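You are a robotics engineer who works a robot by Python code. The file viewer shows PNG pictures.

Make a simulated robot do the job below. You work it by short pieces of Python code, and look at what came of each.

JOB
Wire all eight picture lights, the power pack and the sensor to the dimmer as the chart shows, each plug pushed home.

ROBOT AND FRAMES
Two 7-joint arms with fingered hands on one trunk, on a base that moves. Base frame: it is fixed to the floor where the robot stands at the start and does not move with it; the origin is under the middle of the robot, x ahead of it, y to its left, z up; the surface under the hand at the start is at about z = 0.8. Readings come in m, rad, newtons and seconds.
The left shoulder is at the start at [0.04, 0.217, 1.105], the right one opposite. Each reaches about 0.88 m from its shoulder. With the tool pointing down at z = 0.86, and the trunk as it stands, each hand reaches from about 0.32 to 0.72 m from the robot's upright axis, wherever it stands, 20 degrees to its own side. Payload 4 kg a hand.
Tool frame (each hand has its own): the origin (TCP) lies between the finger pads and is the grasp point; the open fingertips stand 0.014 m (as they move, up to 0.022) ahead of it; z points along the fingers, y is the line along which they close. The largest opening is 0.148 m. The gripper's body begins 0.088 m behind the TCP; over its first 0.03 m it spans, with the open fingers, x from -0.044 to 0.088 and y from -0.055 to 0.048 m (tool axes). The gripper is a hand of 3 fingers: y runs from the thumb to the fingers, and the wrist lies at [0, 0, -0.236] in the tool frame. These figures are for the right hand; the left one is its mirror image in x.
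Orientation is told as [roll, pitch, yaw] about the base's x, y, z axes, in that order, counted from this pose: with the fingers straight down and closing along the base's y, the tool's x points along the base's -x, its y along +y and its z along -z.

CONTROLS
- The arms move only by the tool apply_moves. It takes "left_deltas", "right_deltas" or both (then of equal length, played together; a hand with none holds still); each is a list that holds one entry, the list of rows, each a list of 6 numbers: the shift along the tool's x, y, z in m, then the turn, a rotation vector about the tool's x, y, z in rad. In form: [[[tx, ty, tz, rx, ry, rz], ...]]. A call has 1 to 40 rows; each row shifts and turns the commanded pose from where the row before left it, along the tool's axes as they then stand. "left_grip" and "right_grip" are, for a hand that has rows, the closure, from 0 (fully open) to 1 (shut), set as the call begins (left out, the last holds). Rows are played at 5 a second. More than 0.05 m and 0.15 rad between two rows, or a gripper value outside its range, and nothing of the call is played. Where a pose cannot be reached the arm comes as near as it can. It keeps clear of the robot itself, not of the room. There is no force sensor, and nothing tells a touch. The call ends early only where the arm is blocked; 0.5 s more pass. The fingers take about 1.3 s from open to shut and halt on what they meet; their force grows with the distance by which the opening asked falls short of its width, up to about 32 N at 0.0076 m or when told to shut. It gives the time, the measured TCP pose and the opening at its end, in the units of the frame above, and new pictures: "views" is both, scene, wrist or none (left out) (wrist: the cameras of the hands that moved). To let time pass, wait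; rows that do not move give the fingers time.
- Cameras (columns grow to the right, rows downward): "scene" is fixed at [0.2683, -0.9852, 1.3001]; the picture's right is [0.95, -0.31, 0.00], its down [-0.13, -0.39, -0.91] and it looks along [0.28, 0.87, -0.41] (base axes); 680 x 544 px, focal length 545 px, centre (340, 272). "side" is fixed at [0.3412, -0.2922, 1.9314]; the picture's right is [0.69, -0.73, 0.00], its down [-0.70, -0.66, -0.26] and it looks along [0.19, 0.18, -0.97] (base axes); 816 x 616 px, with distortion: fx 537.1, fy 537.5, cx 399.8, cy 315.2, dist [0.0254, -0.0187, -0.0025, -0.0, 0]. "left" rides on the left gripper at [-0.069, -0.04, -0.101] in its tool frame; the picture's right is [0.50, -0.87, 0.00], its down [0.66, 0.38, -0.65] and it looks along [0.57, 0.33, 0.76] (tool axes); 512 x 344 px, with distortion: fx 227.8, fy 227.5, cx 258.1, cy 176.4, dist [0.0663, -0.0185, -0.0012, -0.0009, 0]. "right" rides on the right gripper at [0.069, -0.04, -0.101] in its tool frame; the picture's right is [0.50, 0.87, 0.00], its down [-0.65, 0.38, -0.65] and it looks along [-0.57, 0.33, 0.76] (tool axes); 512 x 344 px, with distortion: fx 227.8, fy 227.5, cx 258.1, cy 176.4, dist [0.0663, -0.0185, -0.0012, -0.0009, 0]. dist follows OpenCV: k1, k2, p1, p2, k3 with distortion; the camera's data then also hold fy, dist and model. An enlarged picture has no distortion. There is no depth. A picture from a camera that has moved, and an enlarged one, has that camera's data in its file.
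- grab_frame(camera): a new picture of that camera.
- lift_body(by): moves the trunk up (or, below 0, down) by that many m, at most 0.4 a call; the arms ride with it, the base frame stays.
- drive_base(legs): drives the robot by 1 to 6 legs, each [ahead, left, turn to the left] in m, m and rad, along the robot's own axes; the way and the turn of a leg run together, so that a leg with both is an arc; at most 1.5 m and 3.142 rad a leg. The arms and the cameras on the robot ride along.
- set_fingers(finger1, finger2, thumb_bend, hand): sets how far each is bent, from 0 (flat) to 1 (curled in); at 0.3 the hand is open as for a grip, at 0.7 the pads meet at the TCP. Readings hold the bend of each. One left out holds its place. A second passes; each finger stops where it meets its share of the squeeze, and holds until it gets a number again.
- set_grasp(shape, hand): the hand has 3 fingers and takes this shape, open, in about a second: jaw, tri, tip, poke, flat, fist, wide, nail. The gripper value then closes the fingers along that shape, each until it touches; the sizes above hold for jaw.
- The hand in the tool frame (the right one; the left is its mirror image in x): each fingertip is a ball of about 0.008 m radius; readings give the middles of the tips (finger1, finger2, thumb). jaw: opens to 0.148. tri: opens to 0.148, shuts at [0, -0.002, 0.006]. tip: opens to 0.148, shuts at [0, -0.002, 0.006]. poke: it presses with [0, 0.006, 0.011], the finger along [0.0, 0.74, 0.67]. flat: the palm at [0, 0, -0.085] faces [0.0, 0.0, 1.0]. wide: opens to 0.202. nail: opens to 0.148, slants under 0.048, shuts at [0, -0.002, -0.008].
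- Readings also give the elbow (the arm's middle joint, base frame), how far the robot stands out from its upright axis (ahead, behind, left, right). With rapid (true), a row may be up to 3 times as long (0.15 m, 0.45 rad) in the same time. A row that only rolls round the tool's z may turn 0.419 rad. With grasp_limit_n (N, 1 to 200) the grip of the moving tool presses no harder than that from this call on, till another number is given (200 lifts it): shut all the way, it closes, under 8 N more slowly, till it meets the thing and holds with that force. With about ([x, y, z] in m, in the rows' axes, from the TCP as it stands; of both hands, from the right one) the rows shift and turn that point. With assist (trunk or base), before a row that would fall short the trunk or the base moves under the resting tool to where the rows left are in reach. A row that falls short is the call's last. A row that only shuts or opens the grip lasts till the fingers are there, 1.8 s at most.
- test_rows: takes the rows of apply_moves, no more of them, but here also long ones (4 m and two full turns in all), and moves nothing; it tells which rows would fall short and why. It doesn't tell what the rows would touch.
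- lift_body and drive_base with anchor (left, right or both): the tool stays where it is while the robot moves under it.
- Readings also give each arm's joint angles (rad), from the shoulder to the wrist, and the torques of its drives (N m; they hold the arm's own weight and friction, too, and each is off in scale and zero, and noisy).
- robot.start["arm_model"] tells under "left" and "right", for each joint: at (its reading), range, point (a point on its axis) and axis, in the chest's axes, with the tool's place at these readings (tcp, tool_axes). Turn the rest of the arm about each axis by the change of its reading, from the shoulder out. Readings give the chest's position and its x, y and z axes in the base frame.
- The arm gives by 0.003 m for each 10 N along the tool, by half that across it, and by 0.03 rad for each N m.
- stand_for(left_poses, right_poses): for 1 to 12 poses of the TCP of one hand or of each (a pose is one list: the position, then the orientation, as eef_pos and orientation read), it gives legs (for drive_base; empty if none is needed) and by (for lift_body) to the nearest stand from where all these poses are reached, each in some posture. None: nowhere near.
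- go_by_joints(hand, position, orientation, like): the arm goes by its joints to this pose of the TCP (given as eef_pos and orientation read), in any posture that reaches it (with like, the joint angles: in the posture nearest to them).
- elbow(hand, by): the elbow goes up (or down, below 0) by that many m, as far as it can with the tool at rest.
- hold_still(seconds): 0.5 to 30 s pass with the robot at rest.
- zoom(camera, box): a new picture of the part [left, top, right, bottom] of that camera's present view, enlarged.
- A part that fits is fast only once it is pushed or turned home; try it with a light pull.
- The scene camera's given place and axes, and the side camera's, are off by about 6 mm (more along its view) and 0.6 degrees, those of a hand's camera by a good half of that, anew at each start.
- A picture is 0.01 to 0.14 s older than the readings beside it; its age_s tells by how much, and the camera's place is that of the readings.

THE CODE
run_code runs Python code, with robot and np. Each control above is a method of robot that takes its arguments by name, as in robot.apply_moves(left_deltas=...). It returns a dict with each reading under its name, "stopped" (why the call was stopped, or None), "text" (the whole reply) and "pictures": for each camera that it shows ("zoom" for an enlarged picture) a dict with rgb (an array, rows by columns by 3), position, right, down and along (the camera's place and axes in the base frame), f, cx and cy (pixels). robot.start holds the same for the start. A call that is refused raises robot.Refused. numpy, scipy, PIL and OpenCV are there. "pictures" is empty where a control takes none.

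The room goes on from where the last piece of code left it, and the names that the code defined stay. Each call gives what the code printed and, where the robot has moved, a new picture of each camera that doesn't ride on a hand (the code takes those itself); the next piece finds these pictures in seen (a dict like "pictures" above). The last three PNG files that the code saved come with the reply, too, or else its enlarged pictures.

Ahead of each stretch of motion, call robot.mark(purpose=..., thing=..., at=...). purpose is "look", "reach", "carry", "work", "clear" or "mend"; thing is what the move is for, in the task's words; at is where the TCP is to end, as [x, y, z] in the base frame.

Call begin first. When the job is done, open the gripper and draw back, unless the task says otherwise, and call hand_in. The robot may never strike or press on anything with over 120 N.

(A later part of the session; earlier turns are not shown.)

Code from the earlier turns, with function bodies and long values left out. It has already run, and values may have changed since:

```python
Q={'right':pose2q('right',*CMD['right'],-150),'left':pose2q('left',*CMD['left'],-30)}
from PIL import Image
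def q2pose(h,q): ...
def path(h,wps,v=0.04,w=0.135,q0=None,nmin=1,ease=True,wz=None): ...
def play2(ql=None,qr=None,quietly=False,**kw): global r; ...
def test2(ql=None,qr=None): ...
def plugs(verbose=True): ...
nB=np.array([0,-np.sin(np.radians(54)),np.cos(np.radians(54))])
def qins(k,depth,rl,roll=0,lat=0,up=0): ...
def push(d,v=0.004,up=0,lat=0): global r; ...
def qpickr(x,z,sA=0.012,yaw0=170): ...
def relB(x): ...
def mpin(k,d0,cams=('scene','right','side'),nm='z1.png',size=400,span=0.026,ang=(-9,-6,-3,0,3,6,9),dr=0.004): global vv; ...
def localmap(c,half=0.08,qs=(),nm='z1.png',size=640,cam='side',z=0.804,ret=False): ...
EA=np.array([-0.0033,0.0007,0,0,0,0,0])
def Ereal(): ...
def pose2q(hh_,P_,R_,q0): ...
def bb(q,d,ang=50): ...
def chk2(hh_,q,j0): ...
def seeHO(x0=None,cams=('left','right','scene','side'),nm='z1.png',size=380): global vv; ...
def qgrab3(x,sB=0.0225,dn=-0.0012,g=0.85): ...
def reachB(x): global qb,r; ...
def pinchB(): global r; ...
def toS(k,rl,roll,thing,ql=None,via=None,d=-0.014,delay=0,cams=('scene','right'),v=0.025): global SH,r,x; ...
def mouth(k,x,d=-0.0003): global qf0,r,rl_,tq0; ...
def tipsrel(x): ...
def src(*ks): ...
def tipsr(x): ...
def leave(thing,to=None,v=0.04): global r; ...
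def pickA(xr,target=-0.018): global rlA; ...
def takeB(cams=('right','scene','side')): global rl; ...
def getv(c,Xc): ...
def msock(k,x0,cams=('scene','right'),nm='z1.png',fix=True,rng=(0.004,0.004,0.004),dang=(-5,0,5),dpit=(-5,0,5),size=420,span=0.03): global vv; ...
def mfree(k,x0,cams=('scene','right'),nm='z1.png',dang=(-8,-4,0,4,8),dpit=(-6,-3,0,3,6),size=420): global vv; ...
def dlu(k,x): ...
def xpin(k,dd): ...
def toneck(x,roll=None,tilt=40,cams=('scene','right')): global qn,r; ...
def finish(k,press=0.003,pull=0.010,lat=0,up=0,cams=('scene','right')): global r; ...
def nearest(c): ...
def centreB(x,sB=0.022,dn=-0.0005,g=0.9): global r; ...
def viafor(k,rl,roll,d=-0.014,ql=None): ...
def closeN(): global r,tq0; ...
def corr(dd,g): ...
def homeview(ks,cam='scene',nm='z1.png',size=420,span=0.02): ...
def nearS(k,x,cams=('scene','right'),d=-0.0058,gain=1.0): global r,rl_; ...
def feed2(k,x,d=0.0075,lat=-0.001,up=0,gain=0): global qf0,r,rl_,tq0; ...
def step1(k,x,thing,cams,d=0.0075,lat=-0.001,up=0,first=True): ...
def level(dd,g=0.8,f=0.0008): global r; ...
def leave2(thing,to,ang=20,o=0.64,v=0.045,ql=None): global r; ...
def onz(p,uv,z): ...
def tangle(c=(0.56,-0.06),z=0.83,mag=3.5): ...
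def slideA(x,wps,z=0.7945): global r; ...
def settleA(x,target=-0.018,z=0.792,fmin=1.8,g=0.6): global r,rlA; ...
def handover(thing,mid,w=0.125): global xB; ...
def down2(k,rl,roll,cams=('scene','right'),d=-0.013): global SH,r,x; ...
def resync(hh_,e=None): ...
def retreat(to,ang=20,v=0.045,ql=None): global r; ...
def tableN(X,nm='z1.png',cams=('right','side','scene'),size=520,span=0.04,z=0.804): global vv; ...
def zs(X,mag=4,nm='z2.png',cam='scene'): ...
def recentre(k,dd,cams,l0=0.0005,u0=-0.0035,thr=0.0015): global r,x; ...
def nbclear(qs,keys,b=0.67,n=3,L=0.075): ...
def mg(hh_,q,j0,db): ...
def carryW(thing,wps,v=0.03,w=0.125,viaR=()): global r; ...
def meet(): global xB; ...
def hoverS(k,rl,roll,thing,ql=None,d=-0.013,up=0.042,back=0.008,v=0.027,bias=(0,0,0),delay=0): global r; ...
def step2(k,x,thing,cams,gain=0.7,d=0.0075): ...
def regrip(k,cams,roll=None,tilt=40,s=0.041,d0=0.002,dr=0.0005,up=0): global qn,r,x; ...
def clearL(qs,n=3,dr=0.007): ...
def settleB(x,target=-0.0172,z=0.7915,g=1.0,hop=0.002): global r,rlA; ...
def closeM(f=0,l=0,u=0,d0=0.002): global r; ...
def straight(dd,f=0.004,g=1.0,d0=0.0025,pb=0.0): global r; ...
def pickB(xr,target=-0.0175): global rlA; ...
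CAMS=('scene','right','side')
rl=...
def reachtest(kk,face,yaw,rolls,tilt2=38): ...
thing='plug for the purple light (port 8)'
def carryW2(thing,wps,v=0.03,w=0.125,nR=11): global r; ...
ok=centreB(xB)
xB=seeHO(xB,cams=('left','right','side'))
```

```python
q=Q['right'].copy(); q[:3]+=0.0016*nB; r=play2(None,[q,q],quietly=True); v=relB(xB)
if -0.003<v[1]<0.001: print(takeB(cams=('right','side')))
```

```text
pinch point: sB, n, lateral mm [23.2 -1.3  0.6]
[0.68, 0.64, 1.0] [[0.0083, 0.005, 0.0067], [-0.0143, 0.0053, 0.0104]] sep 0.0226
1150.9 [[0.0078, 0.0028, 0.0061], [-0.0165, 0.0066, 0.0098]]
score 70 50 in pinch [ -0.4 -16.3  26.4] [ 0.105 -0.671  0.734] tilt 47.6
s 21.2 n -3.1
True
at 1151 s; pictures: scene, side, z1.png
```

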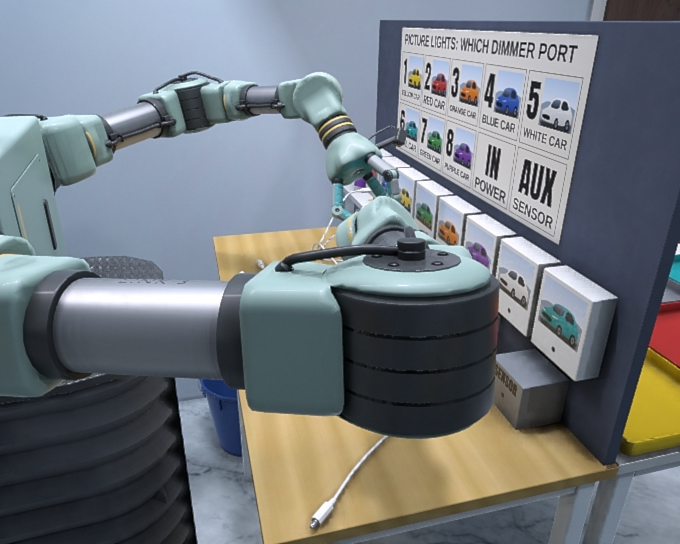

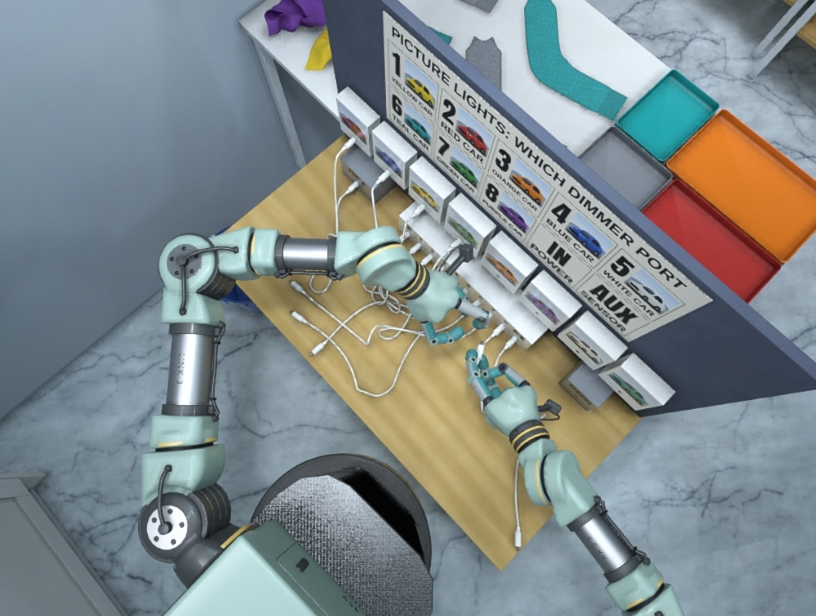

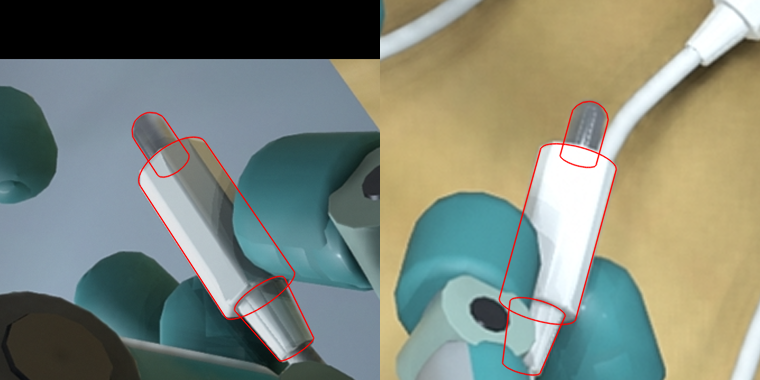

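```python
k='purple'; roll=16; ql=path('left',[np.r_[0.44,-0.09,1.03,185,0,0,0]],v=0.04,w=0.14)
via=viafor(k,rl,roll,ql=ql); print(qins(k,-0.014,rl,roll).round(3))
if via is not None: x=toS(k,rl,roll,thing,ql=ql,via=via,cams=CAMS,delay=2,d=-0.017)
```

```text
via 0 0 0
[  0.674  -0.3     0.918 363.295  49.326  16.    180.   ]
clear [('f10', 'dimmer', 37), ('f10', 'lights', 46)]
14 hands 0.03 every row is in reach
1154.9 [[0.0078, 0.0028, 0.0061], [-0.0165, 0.0066, 0.0098]]
scene shift [ 0.1 -0.1 -0.1] ; right shift [ 1.5 -0.7 -0.1] ; side shift [ 0.  -0.2 -0. ] ; ball (depth,left,up) [-16.   -2.1   1.7] yaw err 2.1 pitch 0.4
at 1155 s; pictures: scene, side, z1.png
```

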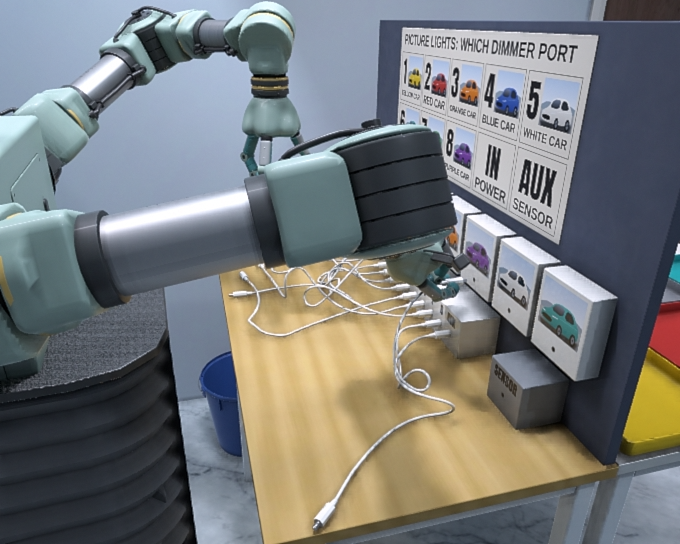

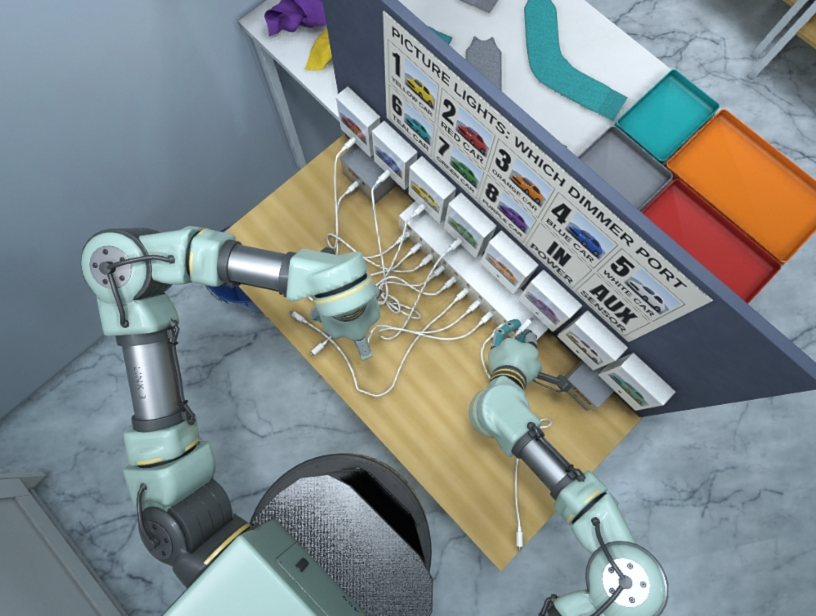

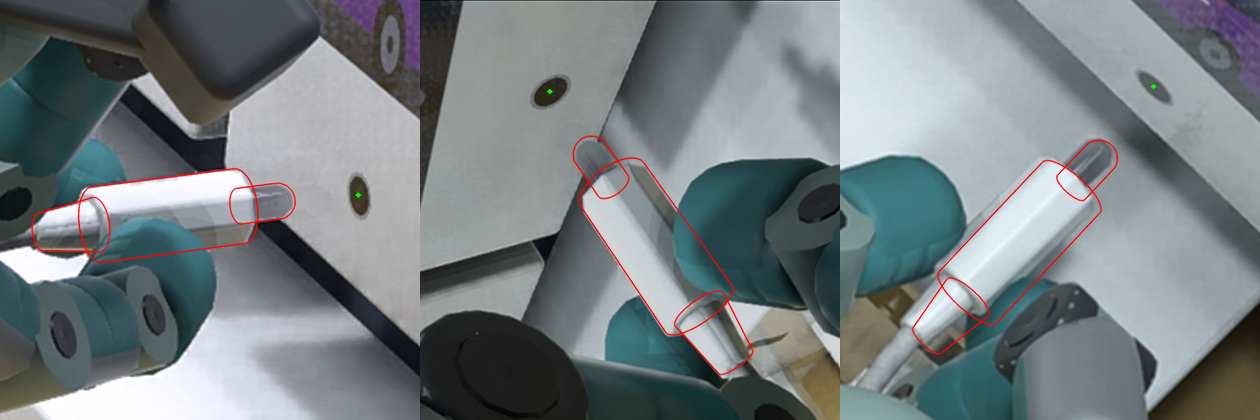

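```python
x=msock(k,x,cams=CAMS,fix=True,rng=(0.002,0.002,0.002),dang=(-4,-2,0,2),dpit=(-3,0,3))
x,dd=step2(k,x,thing,CAMS,d=0.0072); print(dd)
```

```text
scene shift [ 0.1 -0.1 -0.1] ; right shift [ 1.5 -0.7 -0.1] ; side shift [ 0.  -0.2 -0. ] ; ball (depth,left,up) [-15.9  -0.8   1. ] yaw err 2.0 pitch 0.2
scene shift [ 0.1 -0.1 -0.1] ; right shift [ 0.8 -0.7 -0.5] ; side shift [-0.  -0.2 -0. ] ; ball (depth,left,up) [-7.1 -0.2 -0.3] yaw err -0.1 pitch 0.2
[1.791, 0.197, -1.988, 1.662, -2.686, 1.161, 1.653]
[[0.0053, 0.0044, 0.004], [-0.017, 0.0078, 0.0118]] F [ 5.2 -1.1  1.5]
depth 2.0 mm (home 6.8) yaw err -2.7 pitch -4.4
(np.float64(0.0019633680644889333), np.float64(-2.7231528263030316), np.float64(-4.351228695156488))
at 1157 s; pictures: scene, side, z2.png, z1.png
```

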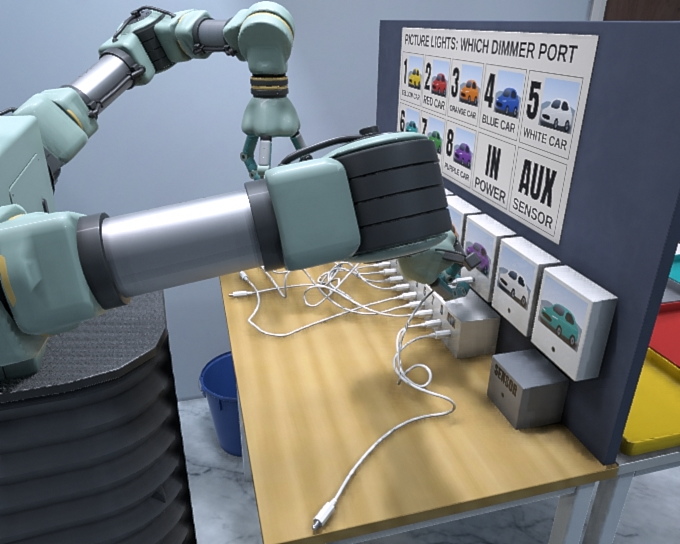

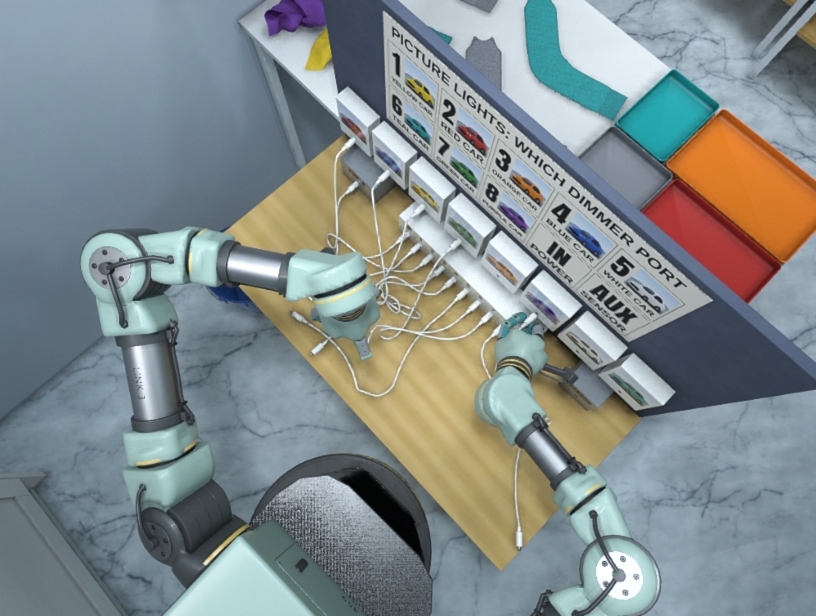

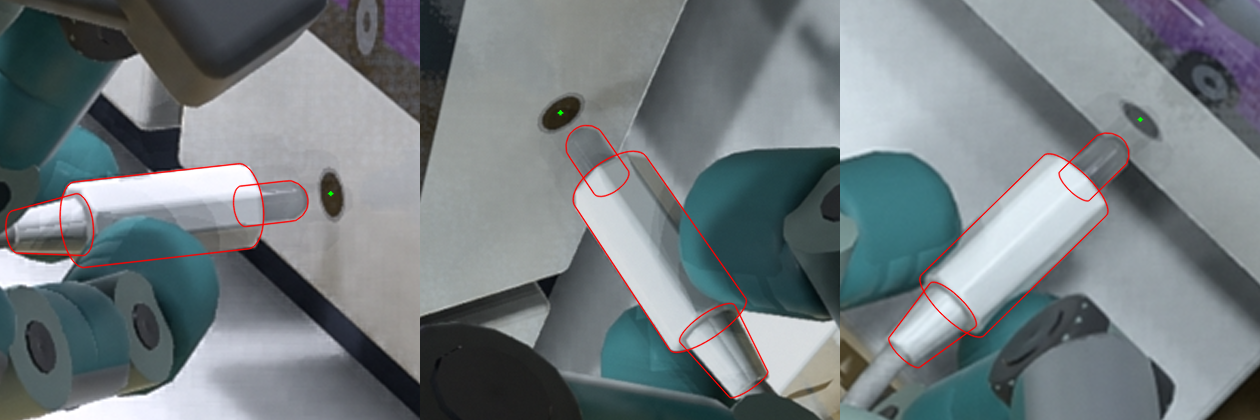

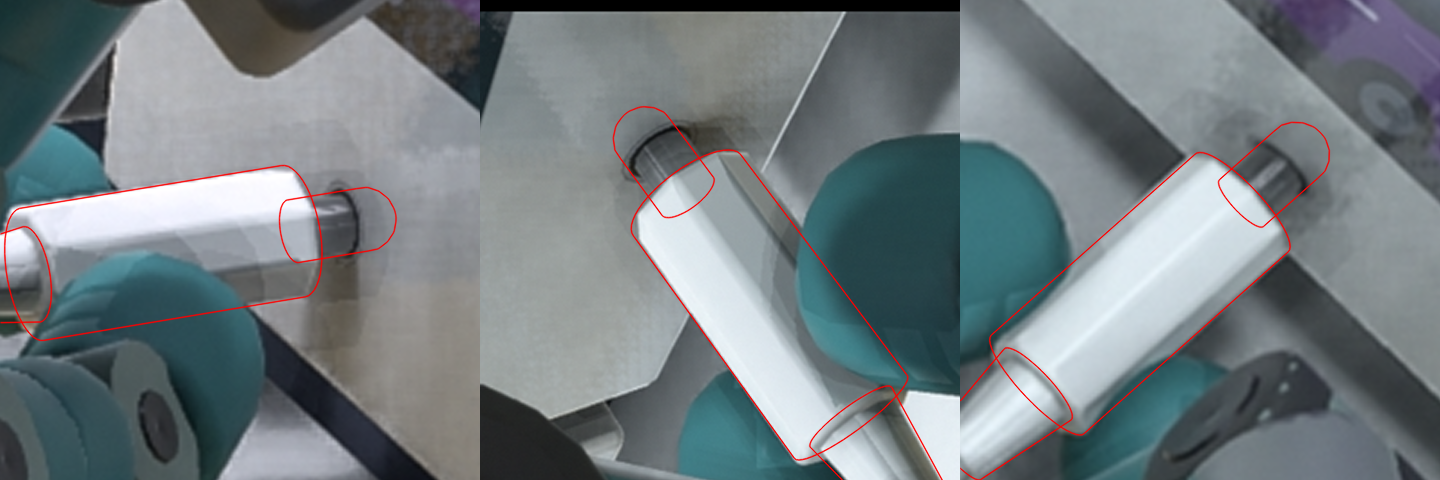

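```python
dd=regrip(k,CAMS,roll=16,tilt=38,s=0.040,up=0.0012,d0=0.002); print(dd)
```

```text
depth 2.3 mm (home 6.8) yaw err 0.5 pitch -5.4
clear [('thumbk', 'lights', 14), ('f10', 'lights', 24)]
depth 1.5 mm (home 6.8) yaw err 1.0 pitch -5.0
tips in plug frame (s from face, left, up) [[38.8, -14.9, -8.9], [37.2, 20.6, 1.9], [78.8, -2.9, 21.8]]
err [ 2. -5.  3.]
(np.float64(0.0015106959955152402), np.float64(0.9628885873559667), np.float64(-5.005200500794961))
at 1160 s; pictures: scene, side, z2.png, z1.png
```

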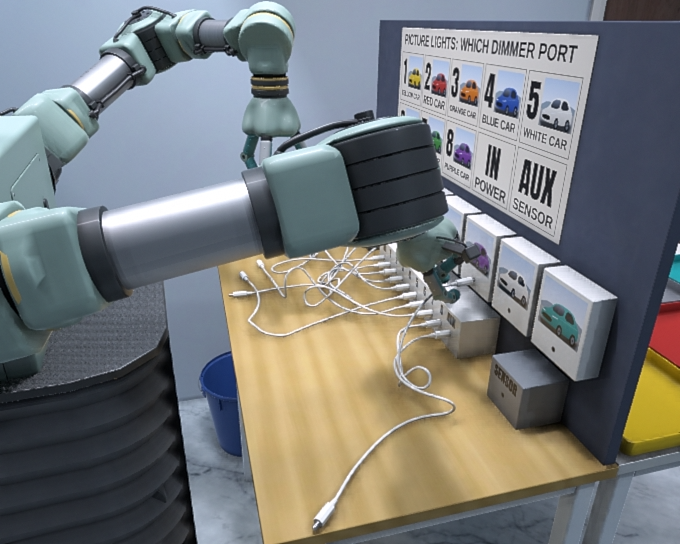

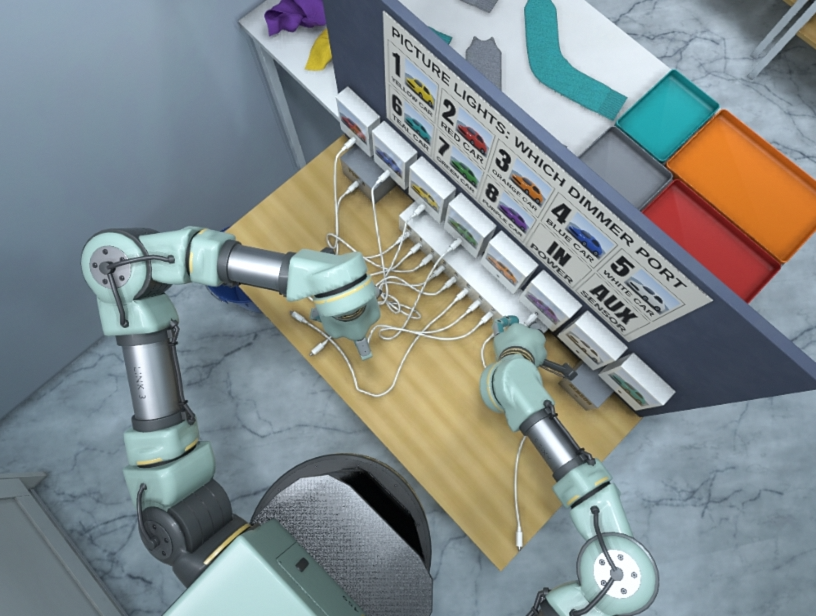

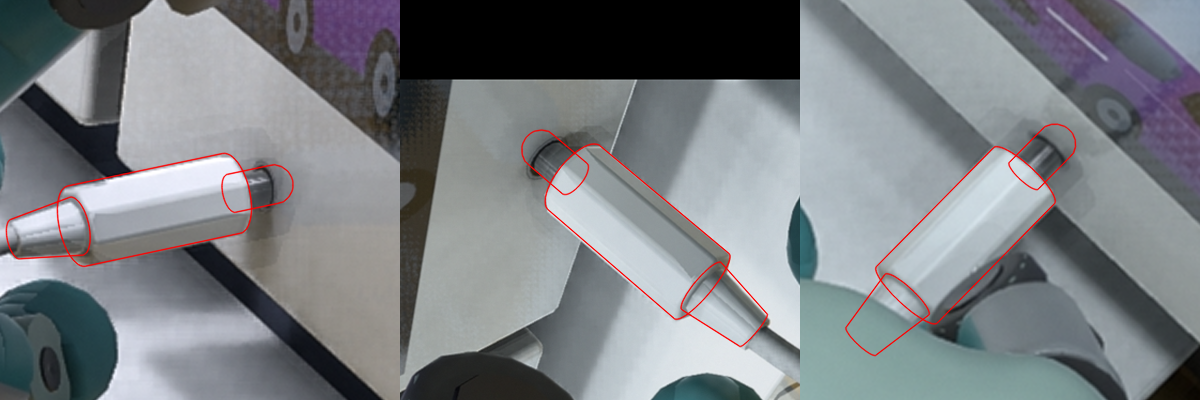

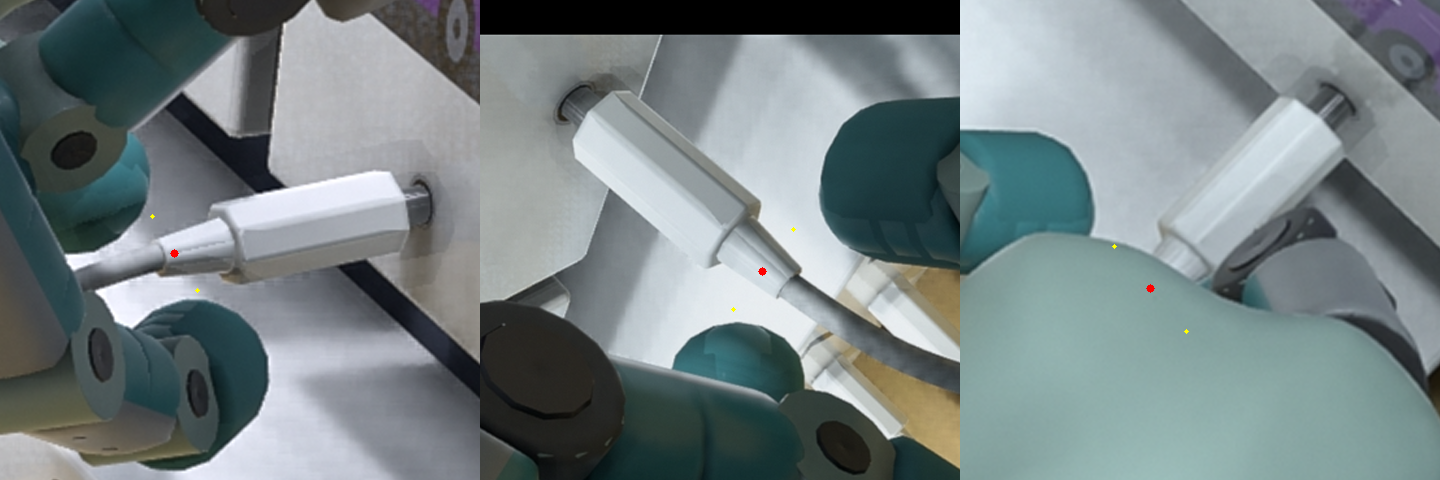

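```python
dd=closeM(f=-0.0002,u=0.0013); print(dd)
```

```text
[[0.0088, 0.0034, 0.0067], [-0.0084, 0.0031, 0.0068]] [ 6.   0.8 -2.5]
sep 0.0172
depth 1.4 mm (home 6.8) yaw err 0.3 pitch -3.1
(np.float64(0.0014325705214683197), np.float64(0.27433563024194757), np.float64(-3.1108789486601918))
at 1162 s; pictures: scene, side, z1.png
```

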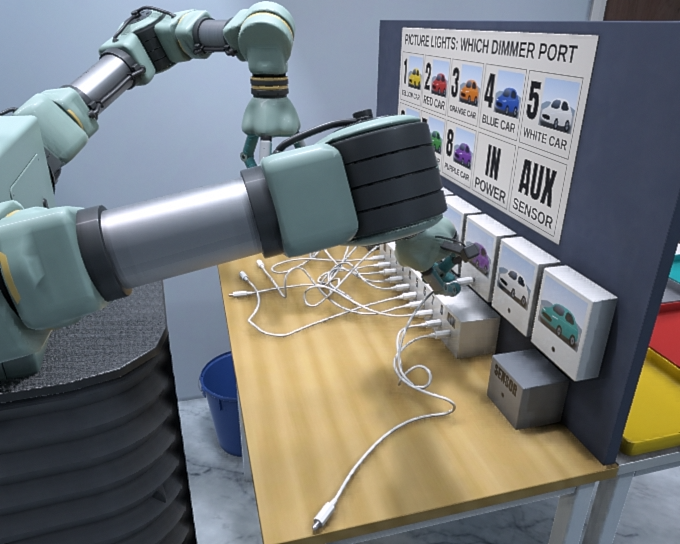

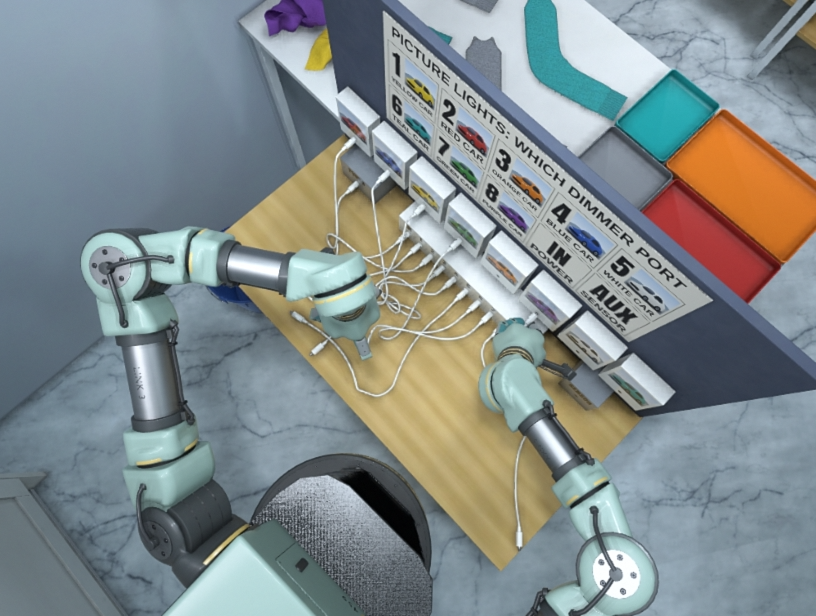

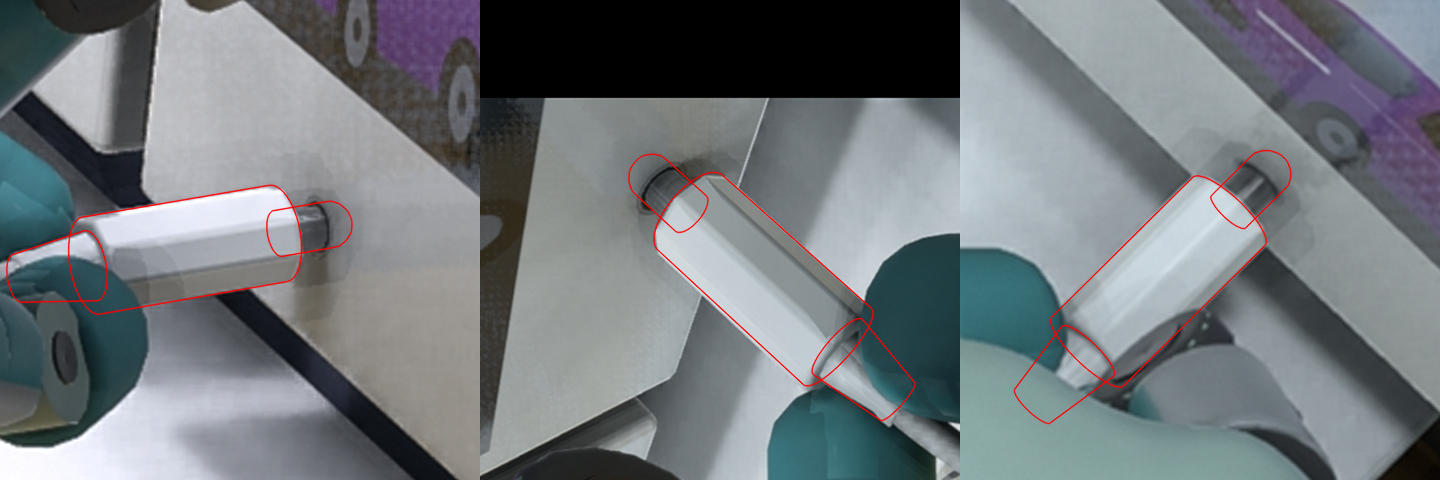

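```python
dd=straight(dd,f=0.005,g=1.0,pb=1.0); t=np.array(r['right_fingertips'][:2]); print(t[0,0]-t[1,0])
```

```text
[[0.0088, 0.0049, 0.0067], [-0.0076, 0.0048, 0.0068]] F [11.2  1.3 -2.8]
depth 2.0 mm (home 6.8) yaw err -0.8 pitch -0.7
0.0164
at 1163 s; pictures: scene, side, z1.png
```

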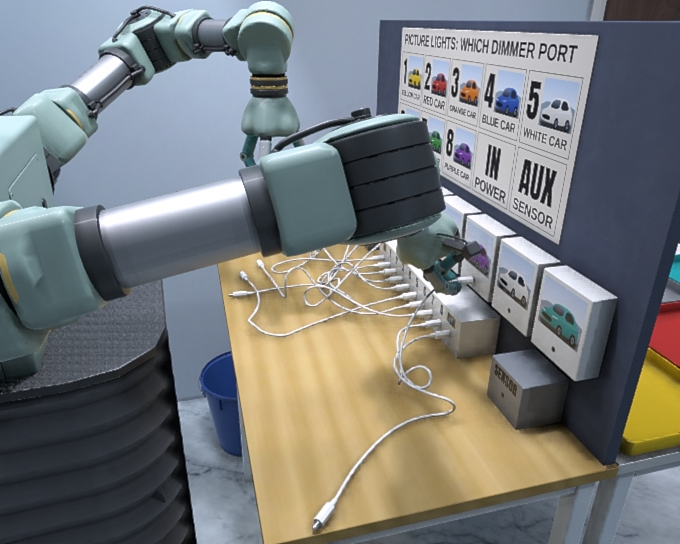

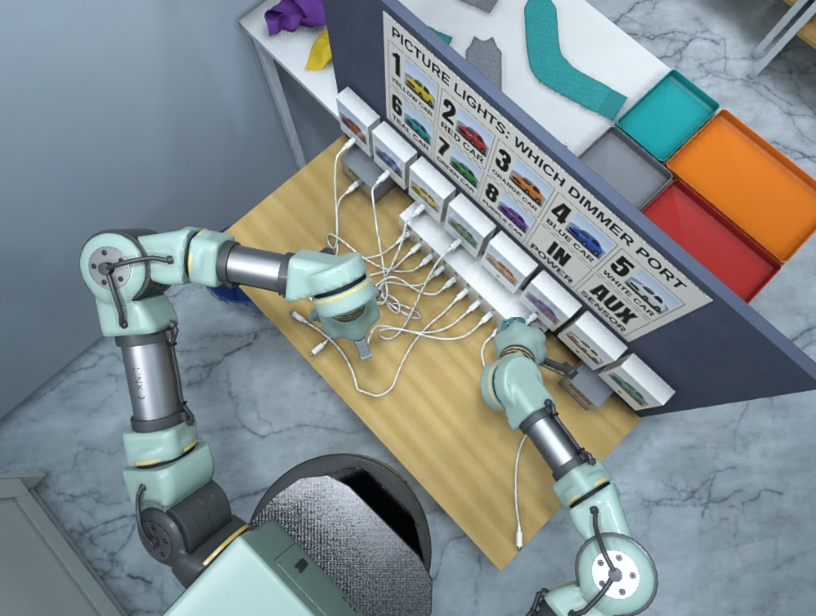

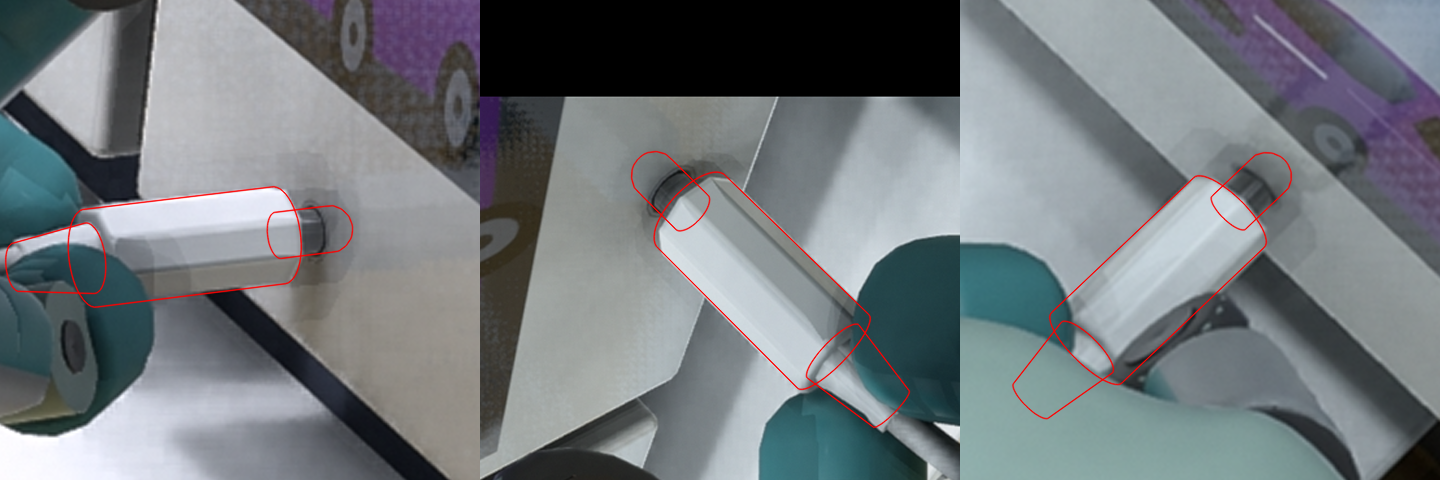

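```python
push(0.0065,v=0.003,up=0.001,lat=-0.0006); dd=mpin(k,0.0048,cams=CAMS,dr=0.0028,ang=(-6,-3,0,3,6),size=480,span=0.03); t=np.array(r['right_fingertips'][:2]); print(t[0,0]-t[1,0])
```

```text
right t 1163.8 rows 4 err [-1.1 -3.7  2.5] [-9. 10.  1.] q [ 1.8   0.16 -1.92  1.47 -2.31  1.13  1.4 ] [0.69, 0.69, 1.0]
[[0.0074, 0.004, 0.0072], [-0.011, 0.0033, 0.0057]] F [11.1  1.3  1.1]
depth 6.6 mm (home 6.8) yaw err -2.4 pitch 2.7
0.0184
at 1164 s; pictures: scene, side, z1.png
```

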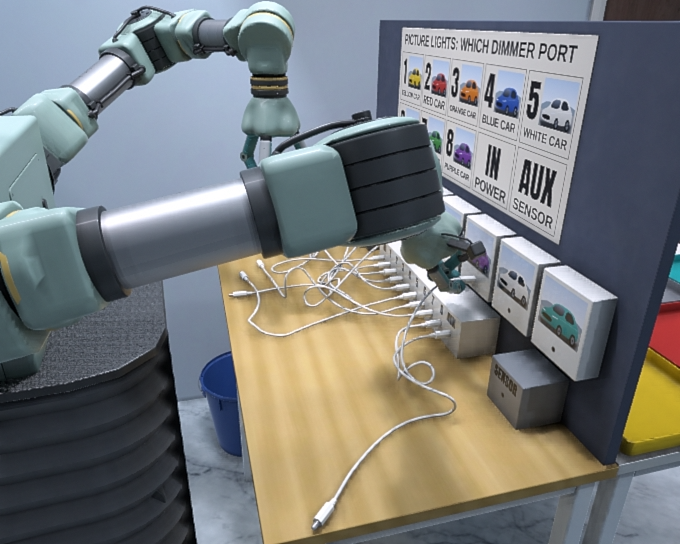

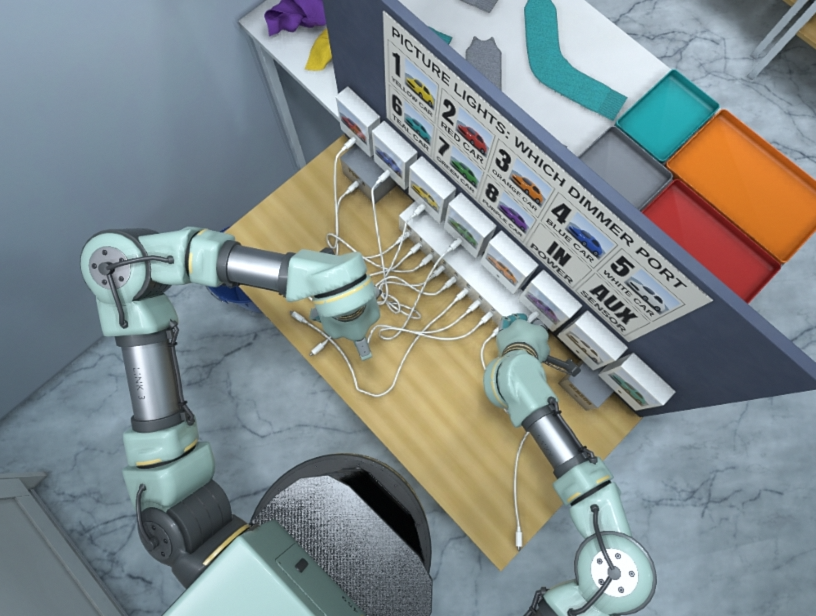

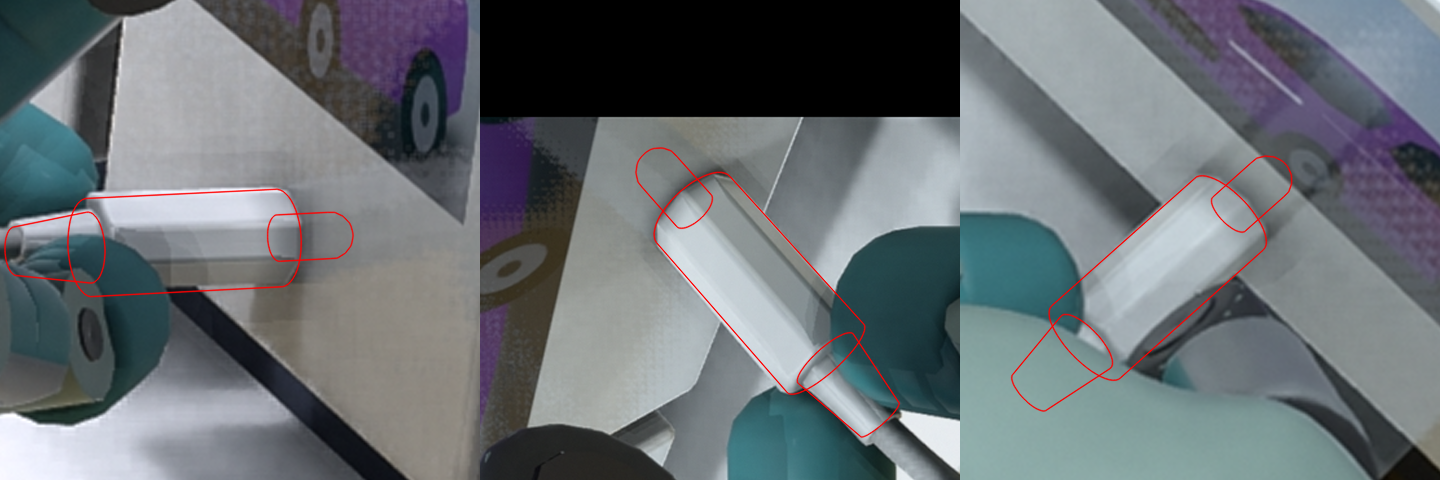

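```python
push(0.002,v=0.002,up=-0.0018,lat=-0.0002); dd=mpin(k,0.0064,cams=CAMS,dr=0.001,ang=(-6,-3,0,3,6),size=480,span=0.03,nm='z2.png'); t=np.array(r['right_fingertips'][:2]); print(t[0,0]-t[1,0]); homeview(['purple'])
```

```text
right t 1165.1 rows 3 err [-0.7 -2.2  3.4] [-6.  9.  3.] q [ 1.79  0.16 -1.92  1.46 -2.31  1.13  1.39] [0.67, 0.69, 1.0]
[[0.0121, 0.0065, 0.0071], [-0.0067, 0.0068, 0.0071]] F [11.5 -1.8 -0.8]
depth 6.8 mm (home 6.8) yaw err -0.1 pitch -1.1
0.0188
at 1165 s; pictures: scene, side, z2.png, z1.png
```

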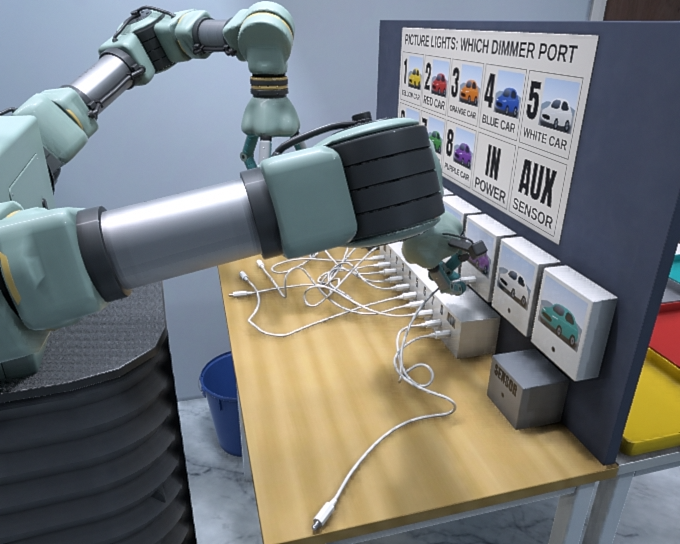

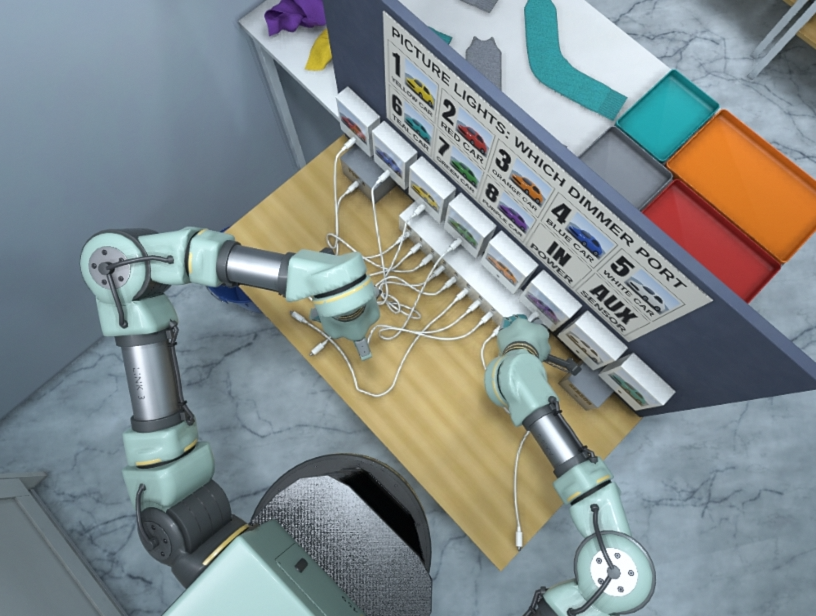

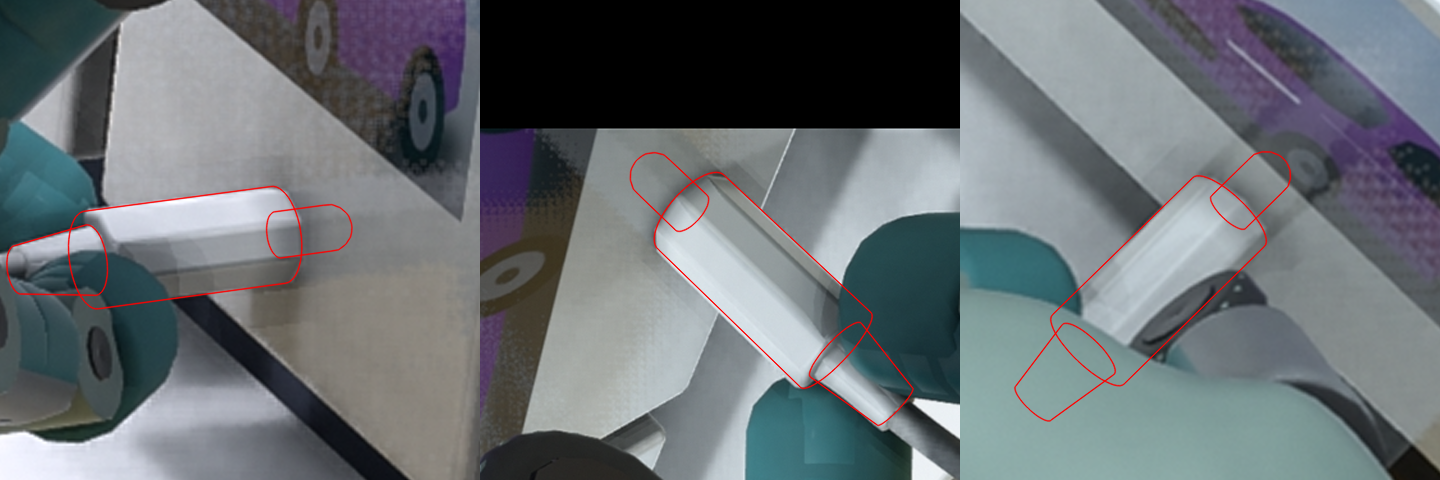

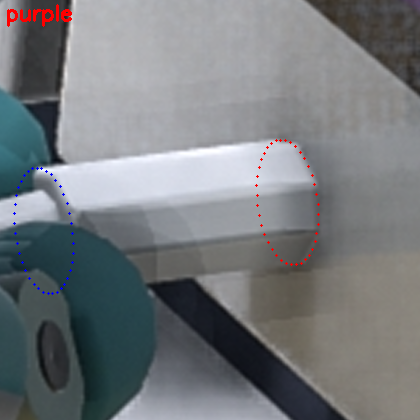

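```python
QW3=np.r_[0.60,-0.53,1.06,368,28,35,180]
print(leave2(thing,QW3,o=0.635,v=0.045,ang=15)); homeview(['purple','8','AUX'],cam='side',nm='z2.png'); print(r['right_elbow'])
PL=plugs(False); xJ2=nearest([0.37,-0.578]); xJ2[3]%=360; print(xJ2)
im1=localmap([0.39,-0.56],0.06,[qpickr(xJ2,0.8,0.011,305)],size=640,ret=True); im2=localmap([0.56,-0.40],0.17,[],size=640,ret=True); Image.fromarray(np.hstack([im1,im2])).save('z1.png')
q1=qpickr(xJ2,0.808,0.011,305)-EA; q2=q1.copy(); q2[2]=0.7915; print(q1)
via=[np.r_[0.43,-0.33,0.99,235,0,0,0]]
ql=path('left',via+[q1+np.r_[0.005,0.03,0.05,-8,0,0,0],q1],v=0.045,w=0.14); print(len(ql),test2(np.vstack([ql,[q2]]),None)[:400])
```

```text
pull [4.4 0.3 1.5]
True
[0.2884, -0.8388, 1.1944]
[  0.3724  -0.5804   0.8067 221.2031  -0.0024]
[  0.3965  -0.5778   0.808  311.2031   0.       0.       0.    ]
17 left hand would fall short: row 17 (row 17: joint 2, 5, 7 at its end (1 is at the shoulder); short by 0.007 m and 0.017 rad; another posture of the arm reaches the last pose; with assist the robot looks for a place from which the rows are in reach)
at 1170 s; pictures: scene, side, z2.png, z1.png
```

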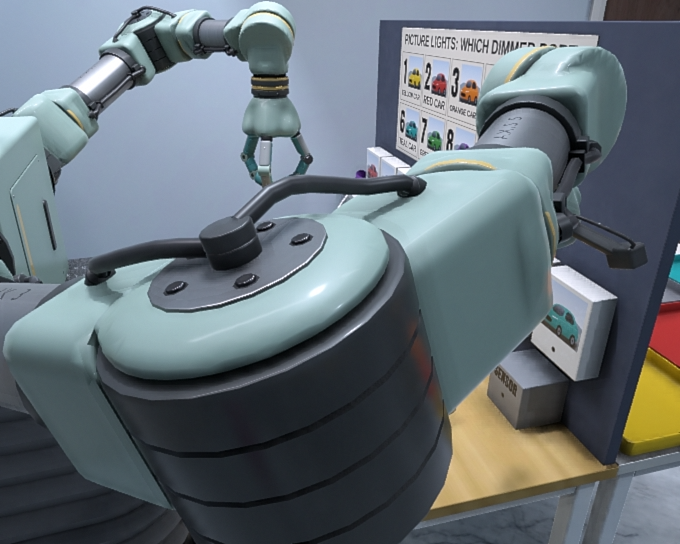

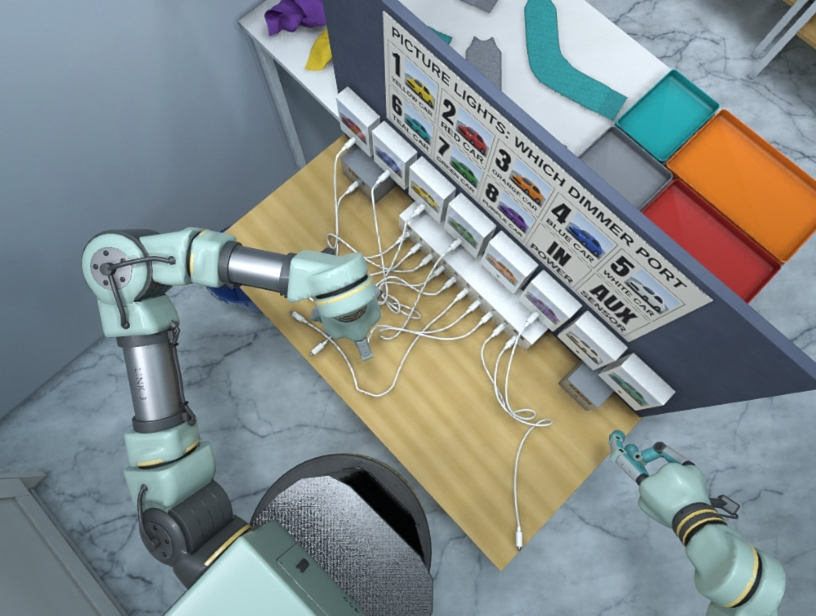

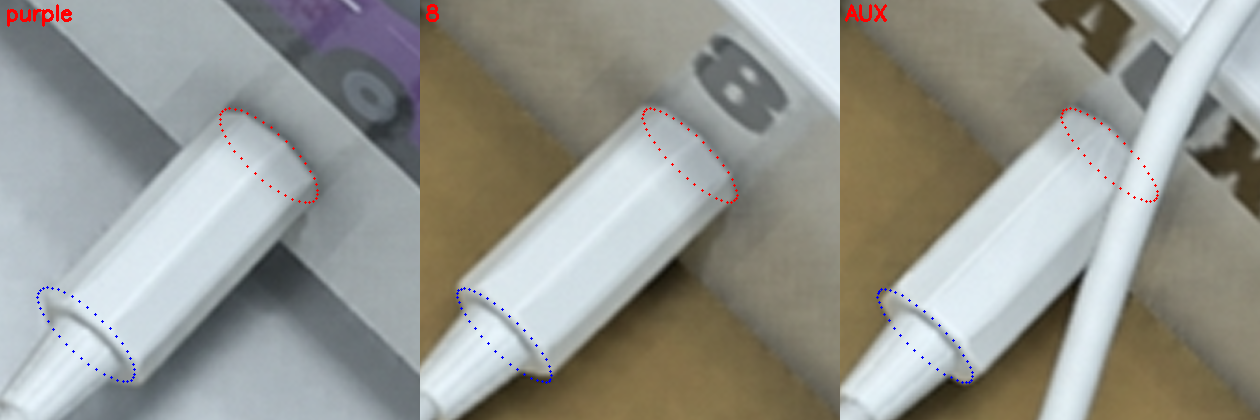

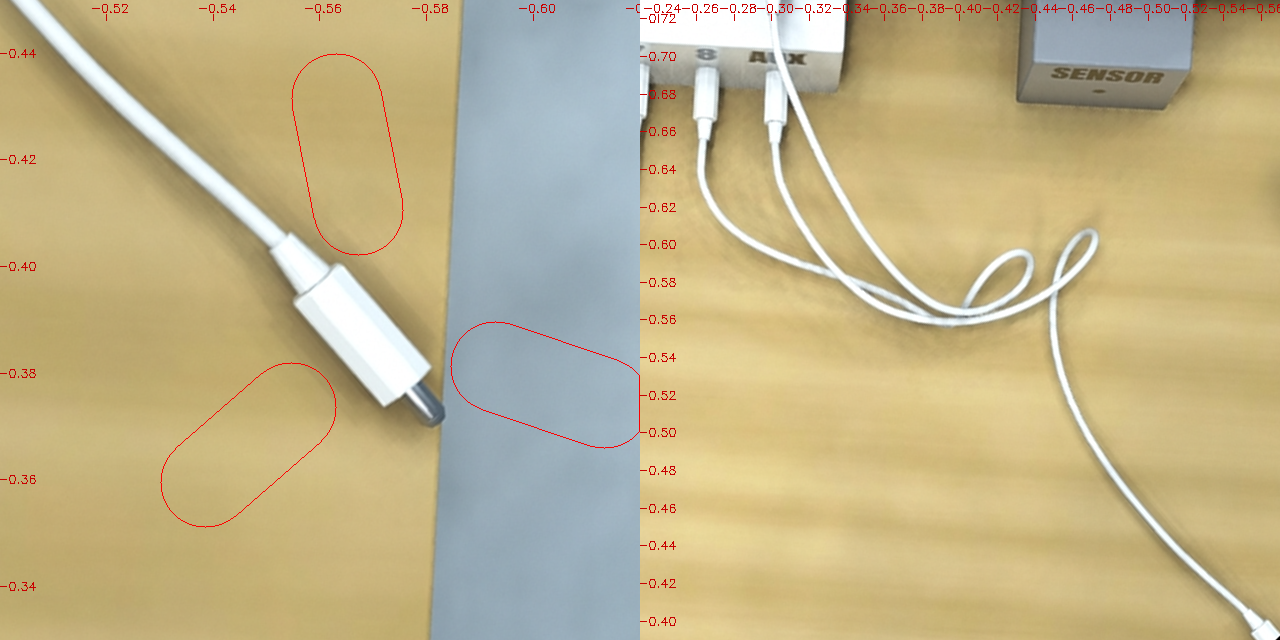

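```python
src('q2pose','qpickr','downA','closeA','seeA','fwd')
print(r['chest_position'] if 'chest_position' in r else [k_ for k_ in r if 'chest' in k_ or 'trunk' in k_ or 'lift' in k_])
for dy,ti,ro in ((0,0,0),(-4,0,0),(-8,0,0),(0,-2,0),(0,2,0),(0,0,2),(0,0,-2),(-4,-2,0),(-4,2,0),(-4,0,2),(-4,0,-2)):
    a=q1+np.r_[0,0,0,dy,ti,ro,0]; b=a.copy(); b[2]=0.7915; P_,R_=q2pose('left',a)
    ql=path('left',via+[a+np.r_[0.005,0.03,0.05,-8,0,0,0],a],v=0.045,w=0.14); print(dy,ti,ro,(-0.236*R_[:2,2]).round(4),test2(np.vstack([ql,[b]]),None)[:150])
```

```text
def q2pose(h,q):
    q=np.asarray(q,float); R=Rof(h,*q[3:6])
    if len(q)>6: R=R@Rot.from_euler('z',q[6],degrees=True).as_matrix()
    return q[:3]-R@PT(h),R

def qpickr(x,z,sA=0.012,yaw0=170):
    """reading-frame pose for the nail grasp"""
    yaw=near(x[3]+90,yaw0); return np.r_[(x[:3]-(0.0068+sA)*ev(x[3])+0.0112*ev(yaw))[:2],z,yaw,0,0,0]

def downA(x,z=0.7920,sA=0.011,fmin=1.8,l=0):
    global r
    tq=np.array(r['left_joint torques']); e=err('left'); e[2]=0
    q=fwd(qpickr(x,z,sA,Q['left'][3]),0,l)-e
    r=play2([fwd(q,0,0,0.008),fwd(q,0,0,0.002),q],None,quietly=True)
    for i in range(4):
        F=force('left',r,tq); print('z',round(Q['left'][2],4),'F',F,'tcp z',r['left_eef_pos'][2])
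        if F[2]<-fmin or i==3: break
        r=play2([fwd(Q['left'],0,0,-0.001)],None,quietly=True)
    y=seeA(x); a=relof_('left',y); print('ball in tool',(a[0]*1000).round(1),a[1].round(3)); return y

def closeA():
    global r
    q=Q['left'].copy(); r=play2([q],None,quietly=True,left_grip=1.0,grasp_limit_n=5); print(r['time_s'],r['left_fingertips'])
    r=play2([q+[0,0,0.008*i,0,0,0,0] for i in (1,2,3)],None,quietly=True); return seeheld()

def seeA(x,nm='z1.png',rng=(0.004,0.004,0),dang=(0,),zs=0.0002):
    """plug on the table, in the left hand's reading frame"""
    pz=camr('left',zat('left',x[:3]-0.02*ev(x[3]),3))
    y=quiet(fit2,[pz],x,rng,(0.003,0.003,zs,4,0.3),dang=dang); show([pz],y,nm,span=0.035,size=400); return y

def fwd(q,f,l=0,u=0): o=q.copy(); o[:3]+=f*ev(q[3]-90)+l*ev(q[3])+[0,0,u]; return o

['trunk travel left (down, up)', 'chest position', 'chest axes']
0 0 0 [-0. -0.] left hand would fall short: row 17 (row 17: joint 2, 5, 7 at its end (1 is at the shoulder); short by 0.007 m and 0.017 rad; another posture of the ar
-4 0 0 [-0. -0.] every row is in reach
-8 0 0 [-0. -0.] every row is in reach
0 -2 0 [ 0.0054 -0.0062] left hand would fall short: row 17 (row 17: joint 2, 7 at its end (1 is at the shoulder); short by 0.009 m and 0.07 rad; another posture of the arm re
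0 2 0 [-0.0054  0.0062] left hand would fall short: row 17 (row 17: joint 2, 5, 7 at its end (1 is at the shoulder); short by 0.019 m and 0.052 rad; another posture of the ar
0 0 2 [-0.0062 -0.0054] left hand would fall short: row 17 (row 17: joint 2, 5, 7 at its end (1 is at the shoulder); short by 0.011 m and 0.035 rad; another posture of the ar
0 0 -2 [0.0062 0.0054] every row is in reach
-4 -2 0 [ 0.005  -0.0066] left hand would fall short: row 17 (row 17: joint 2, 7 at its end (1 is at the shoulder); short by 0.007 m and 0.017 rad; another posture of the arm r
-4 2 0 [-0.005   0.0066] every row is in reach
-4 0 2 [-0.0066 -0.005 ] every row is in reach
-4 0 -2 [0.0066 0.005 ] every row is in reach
at 1170 s; pictures: scene, side
```

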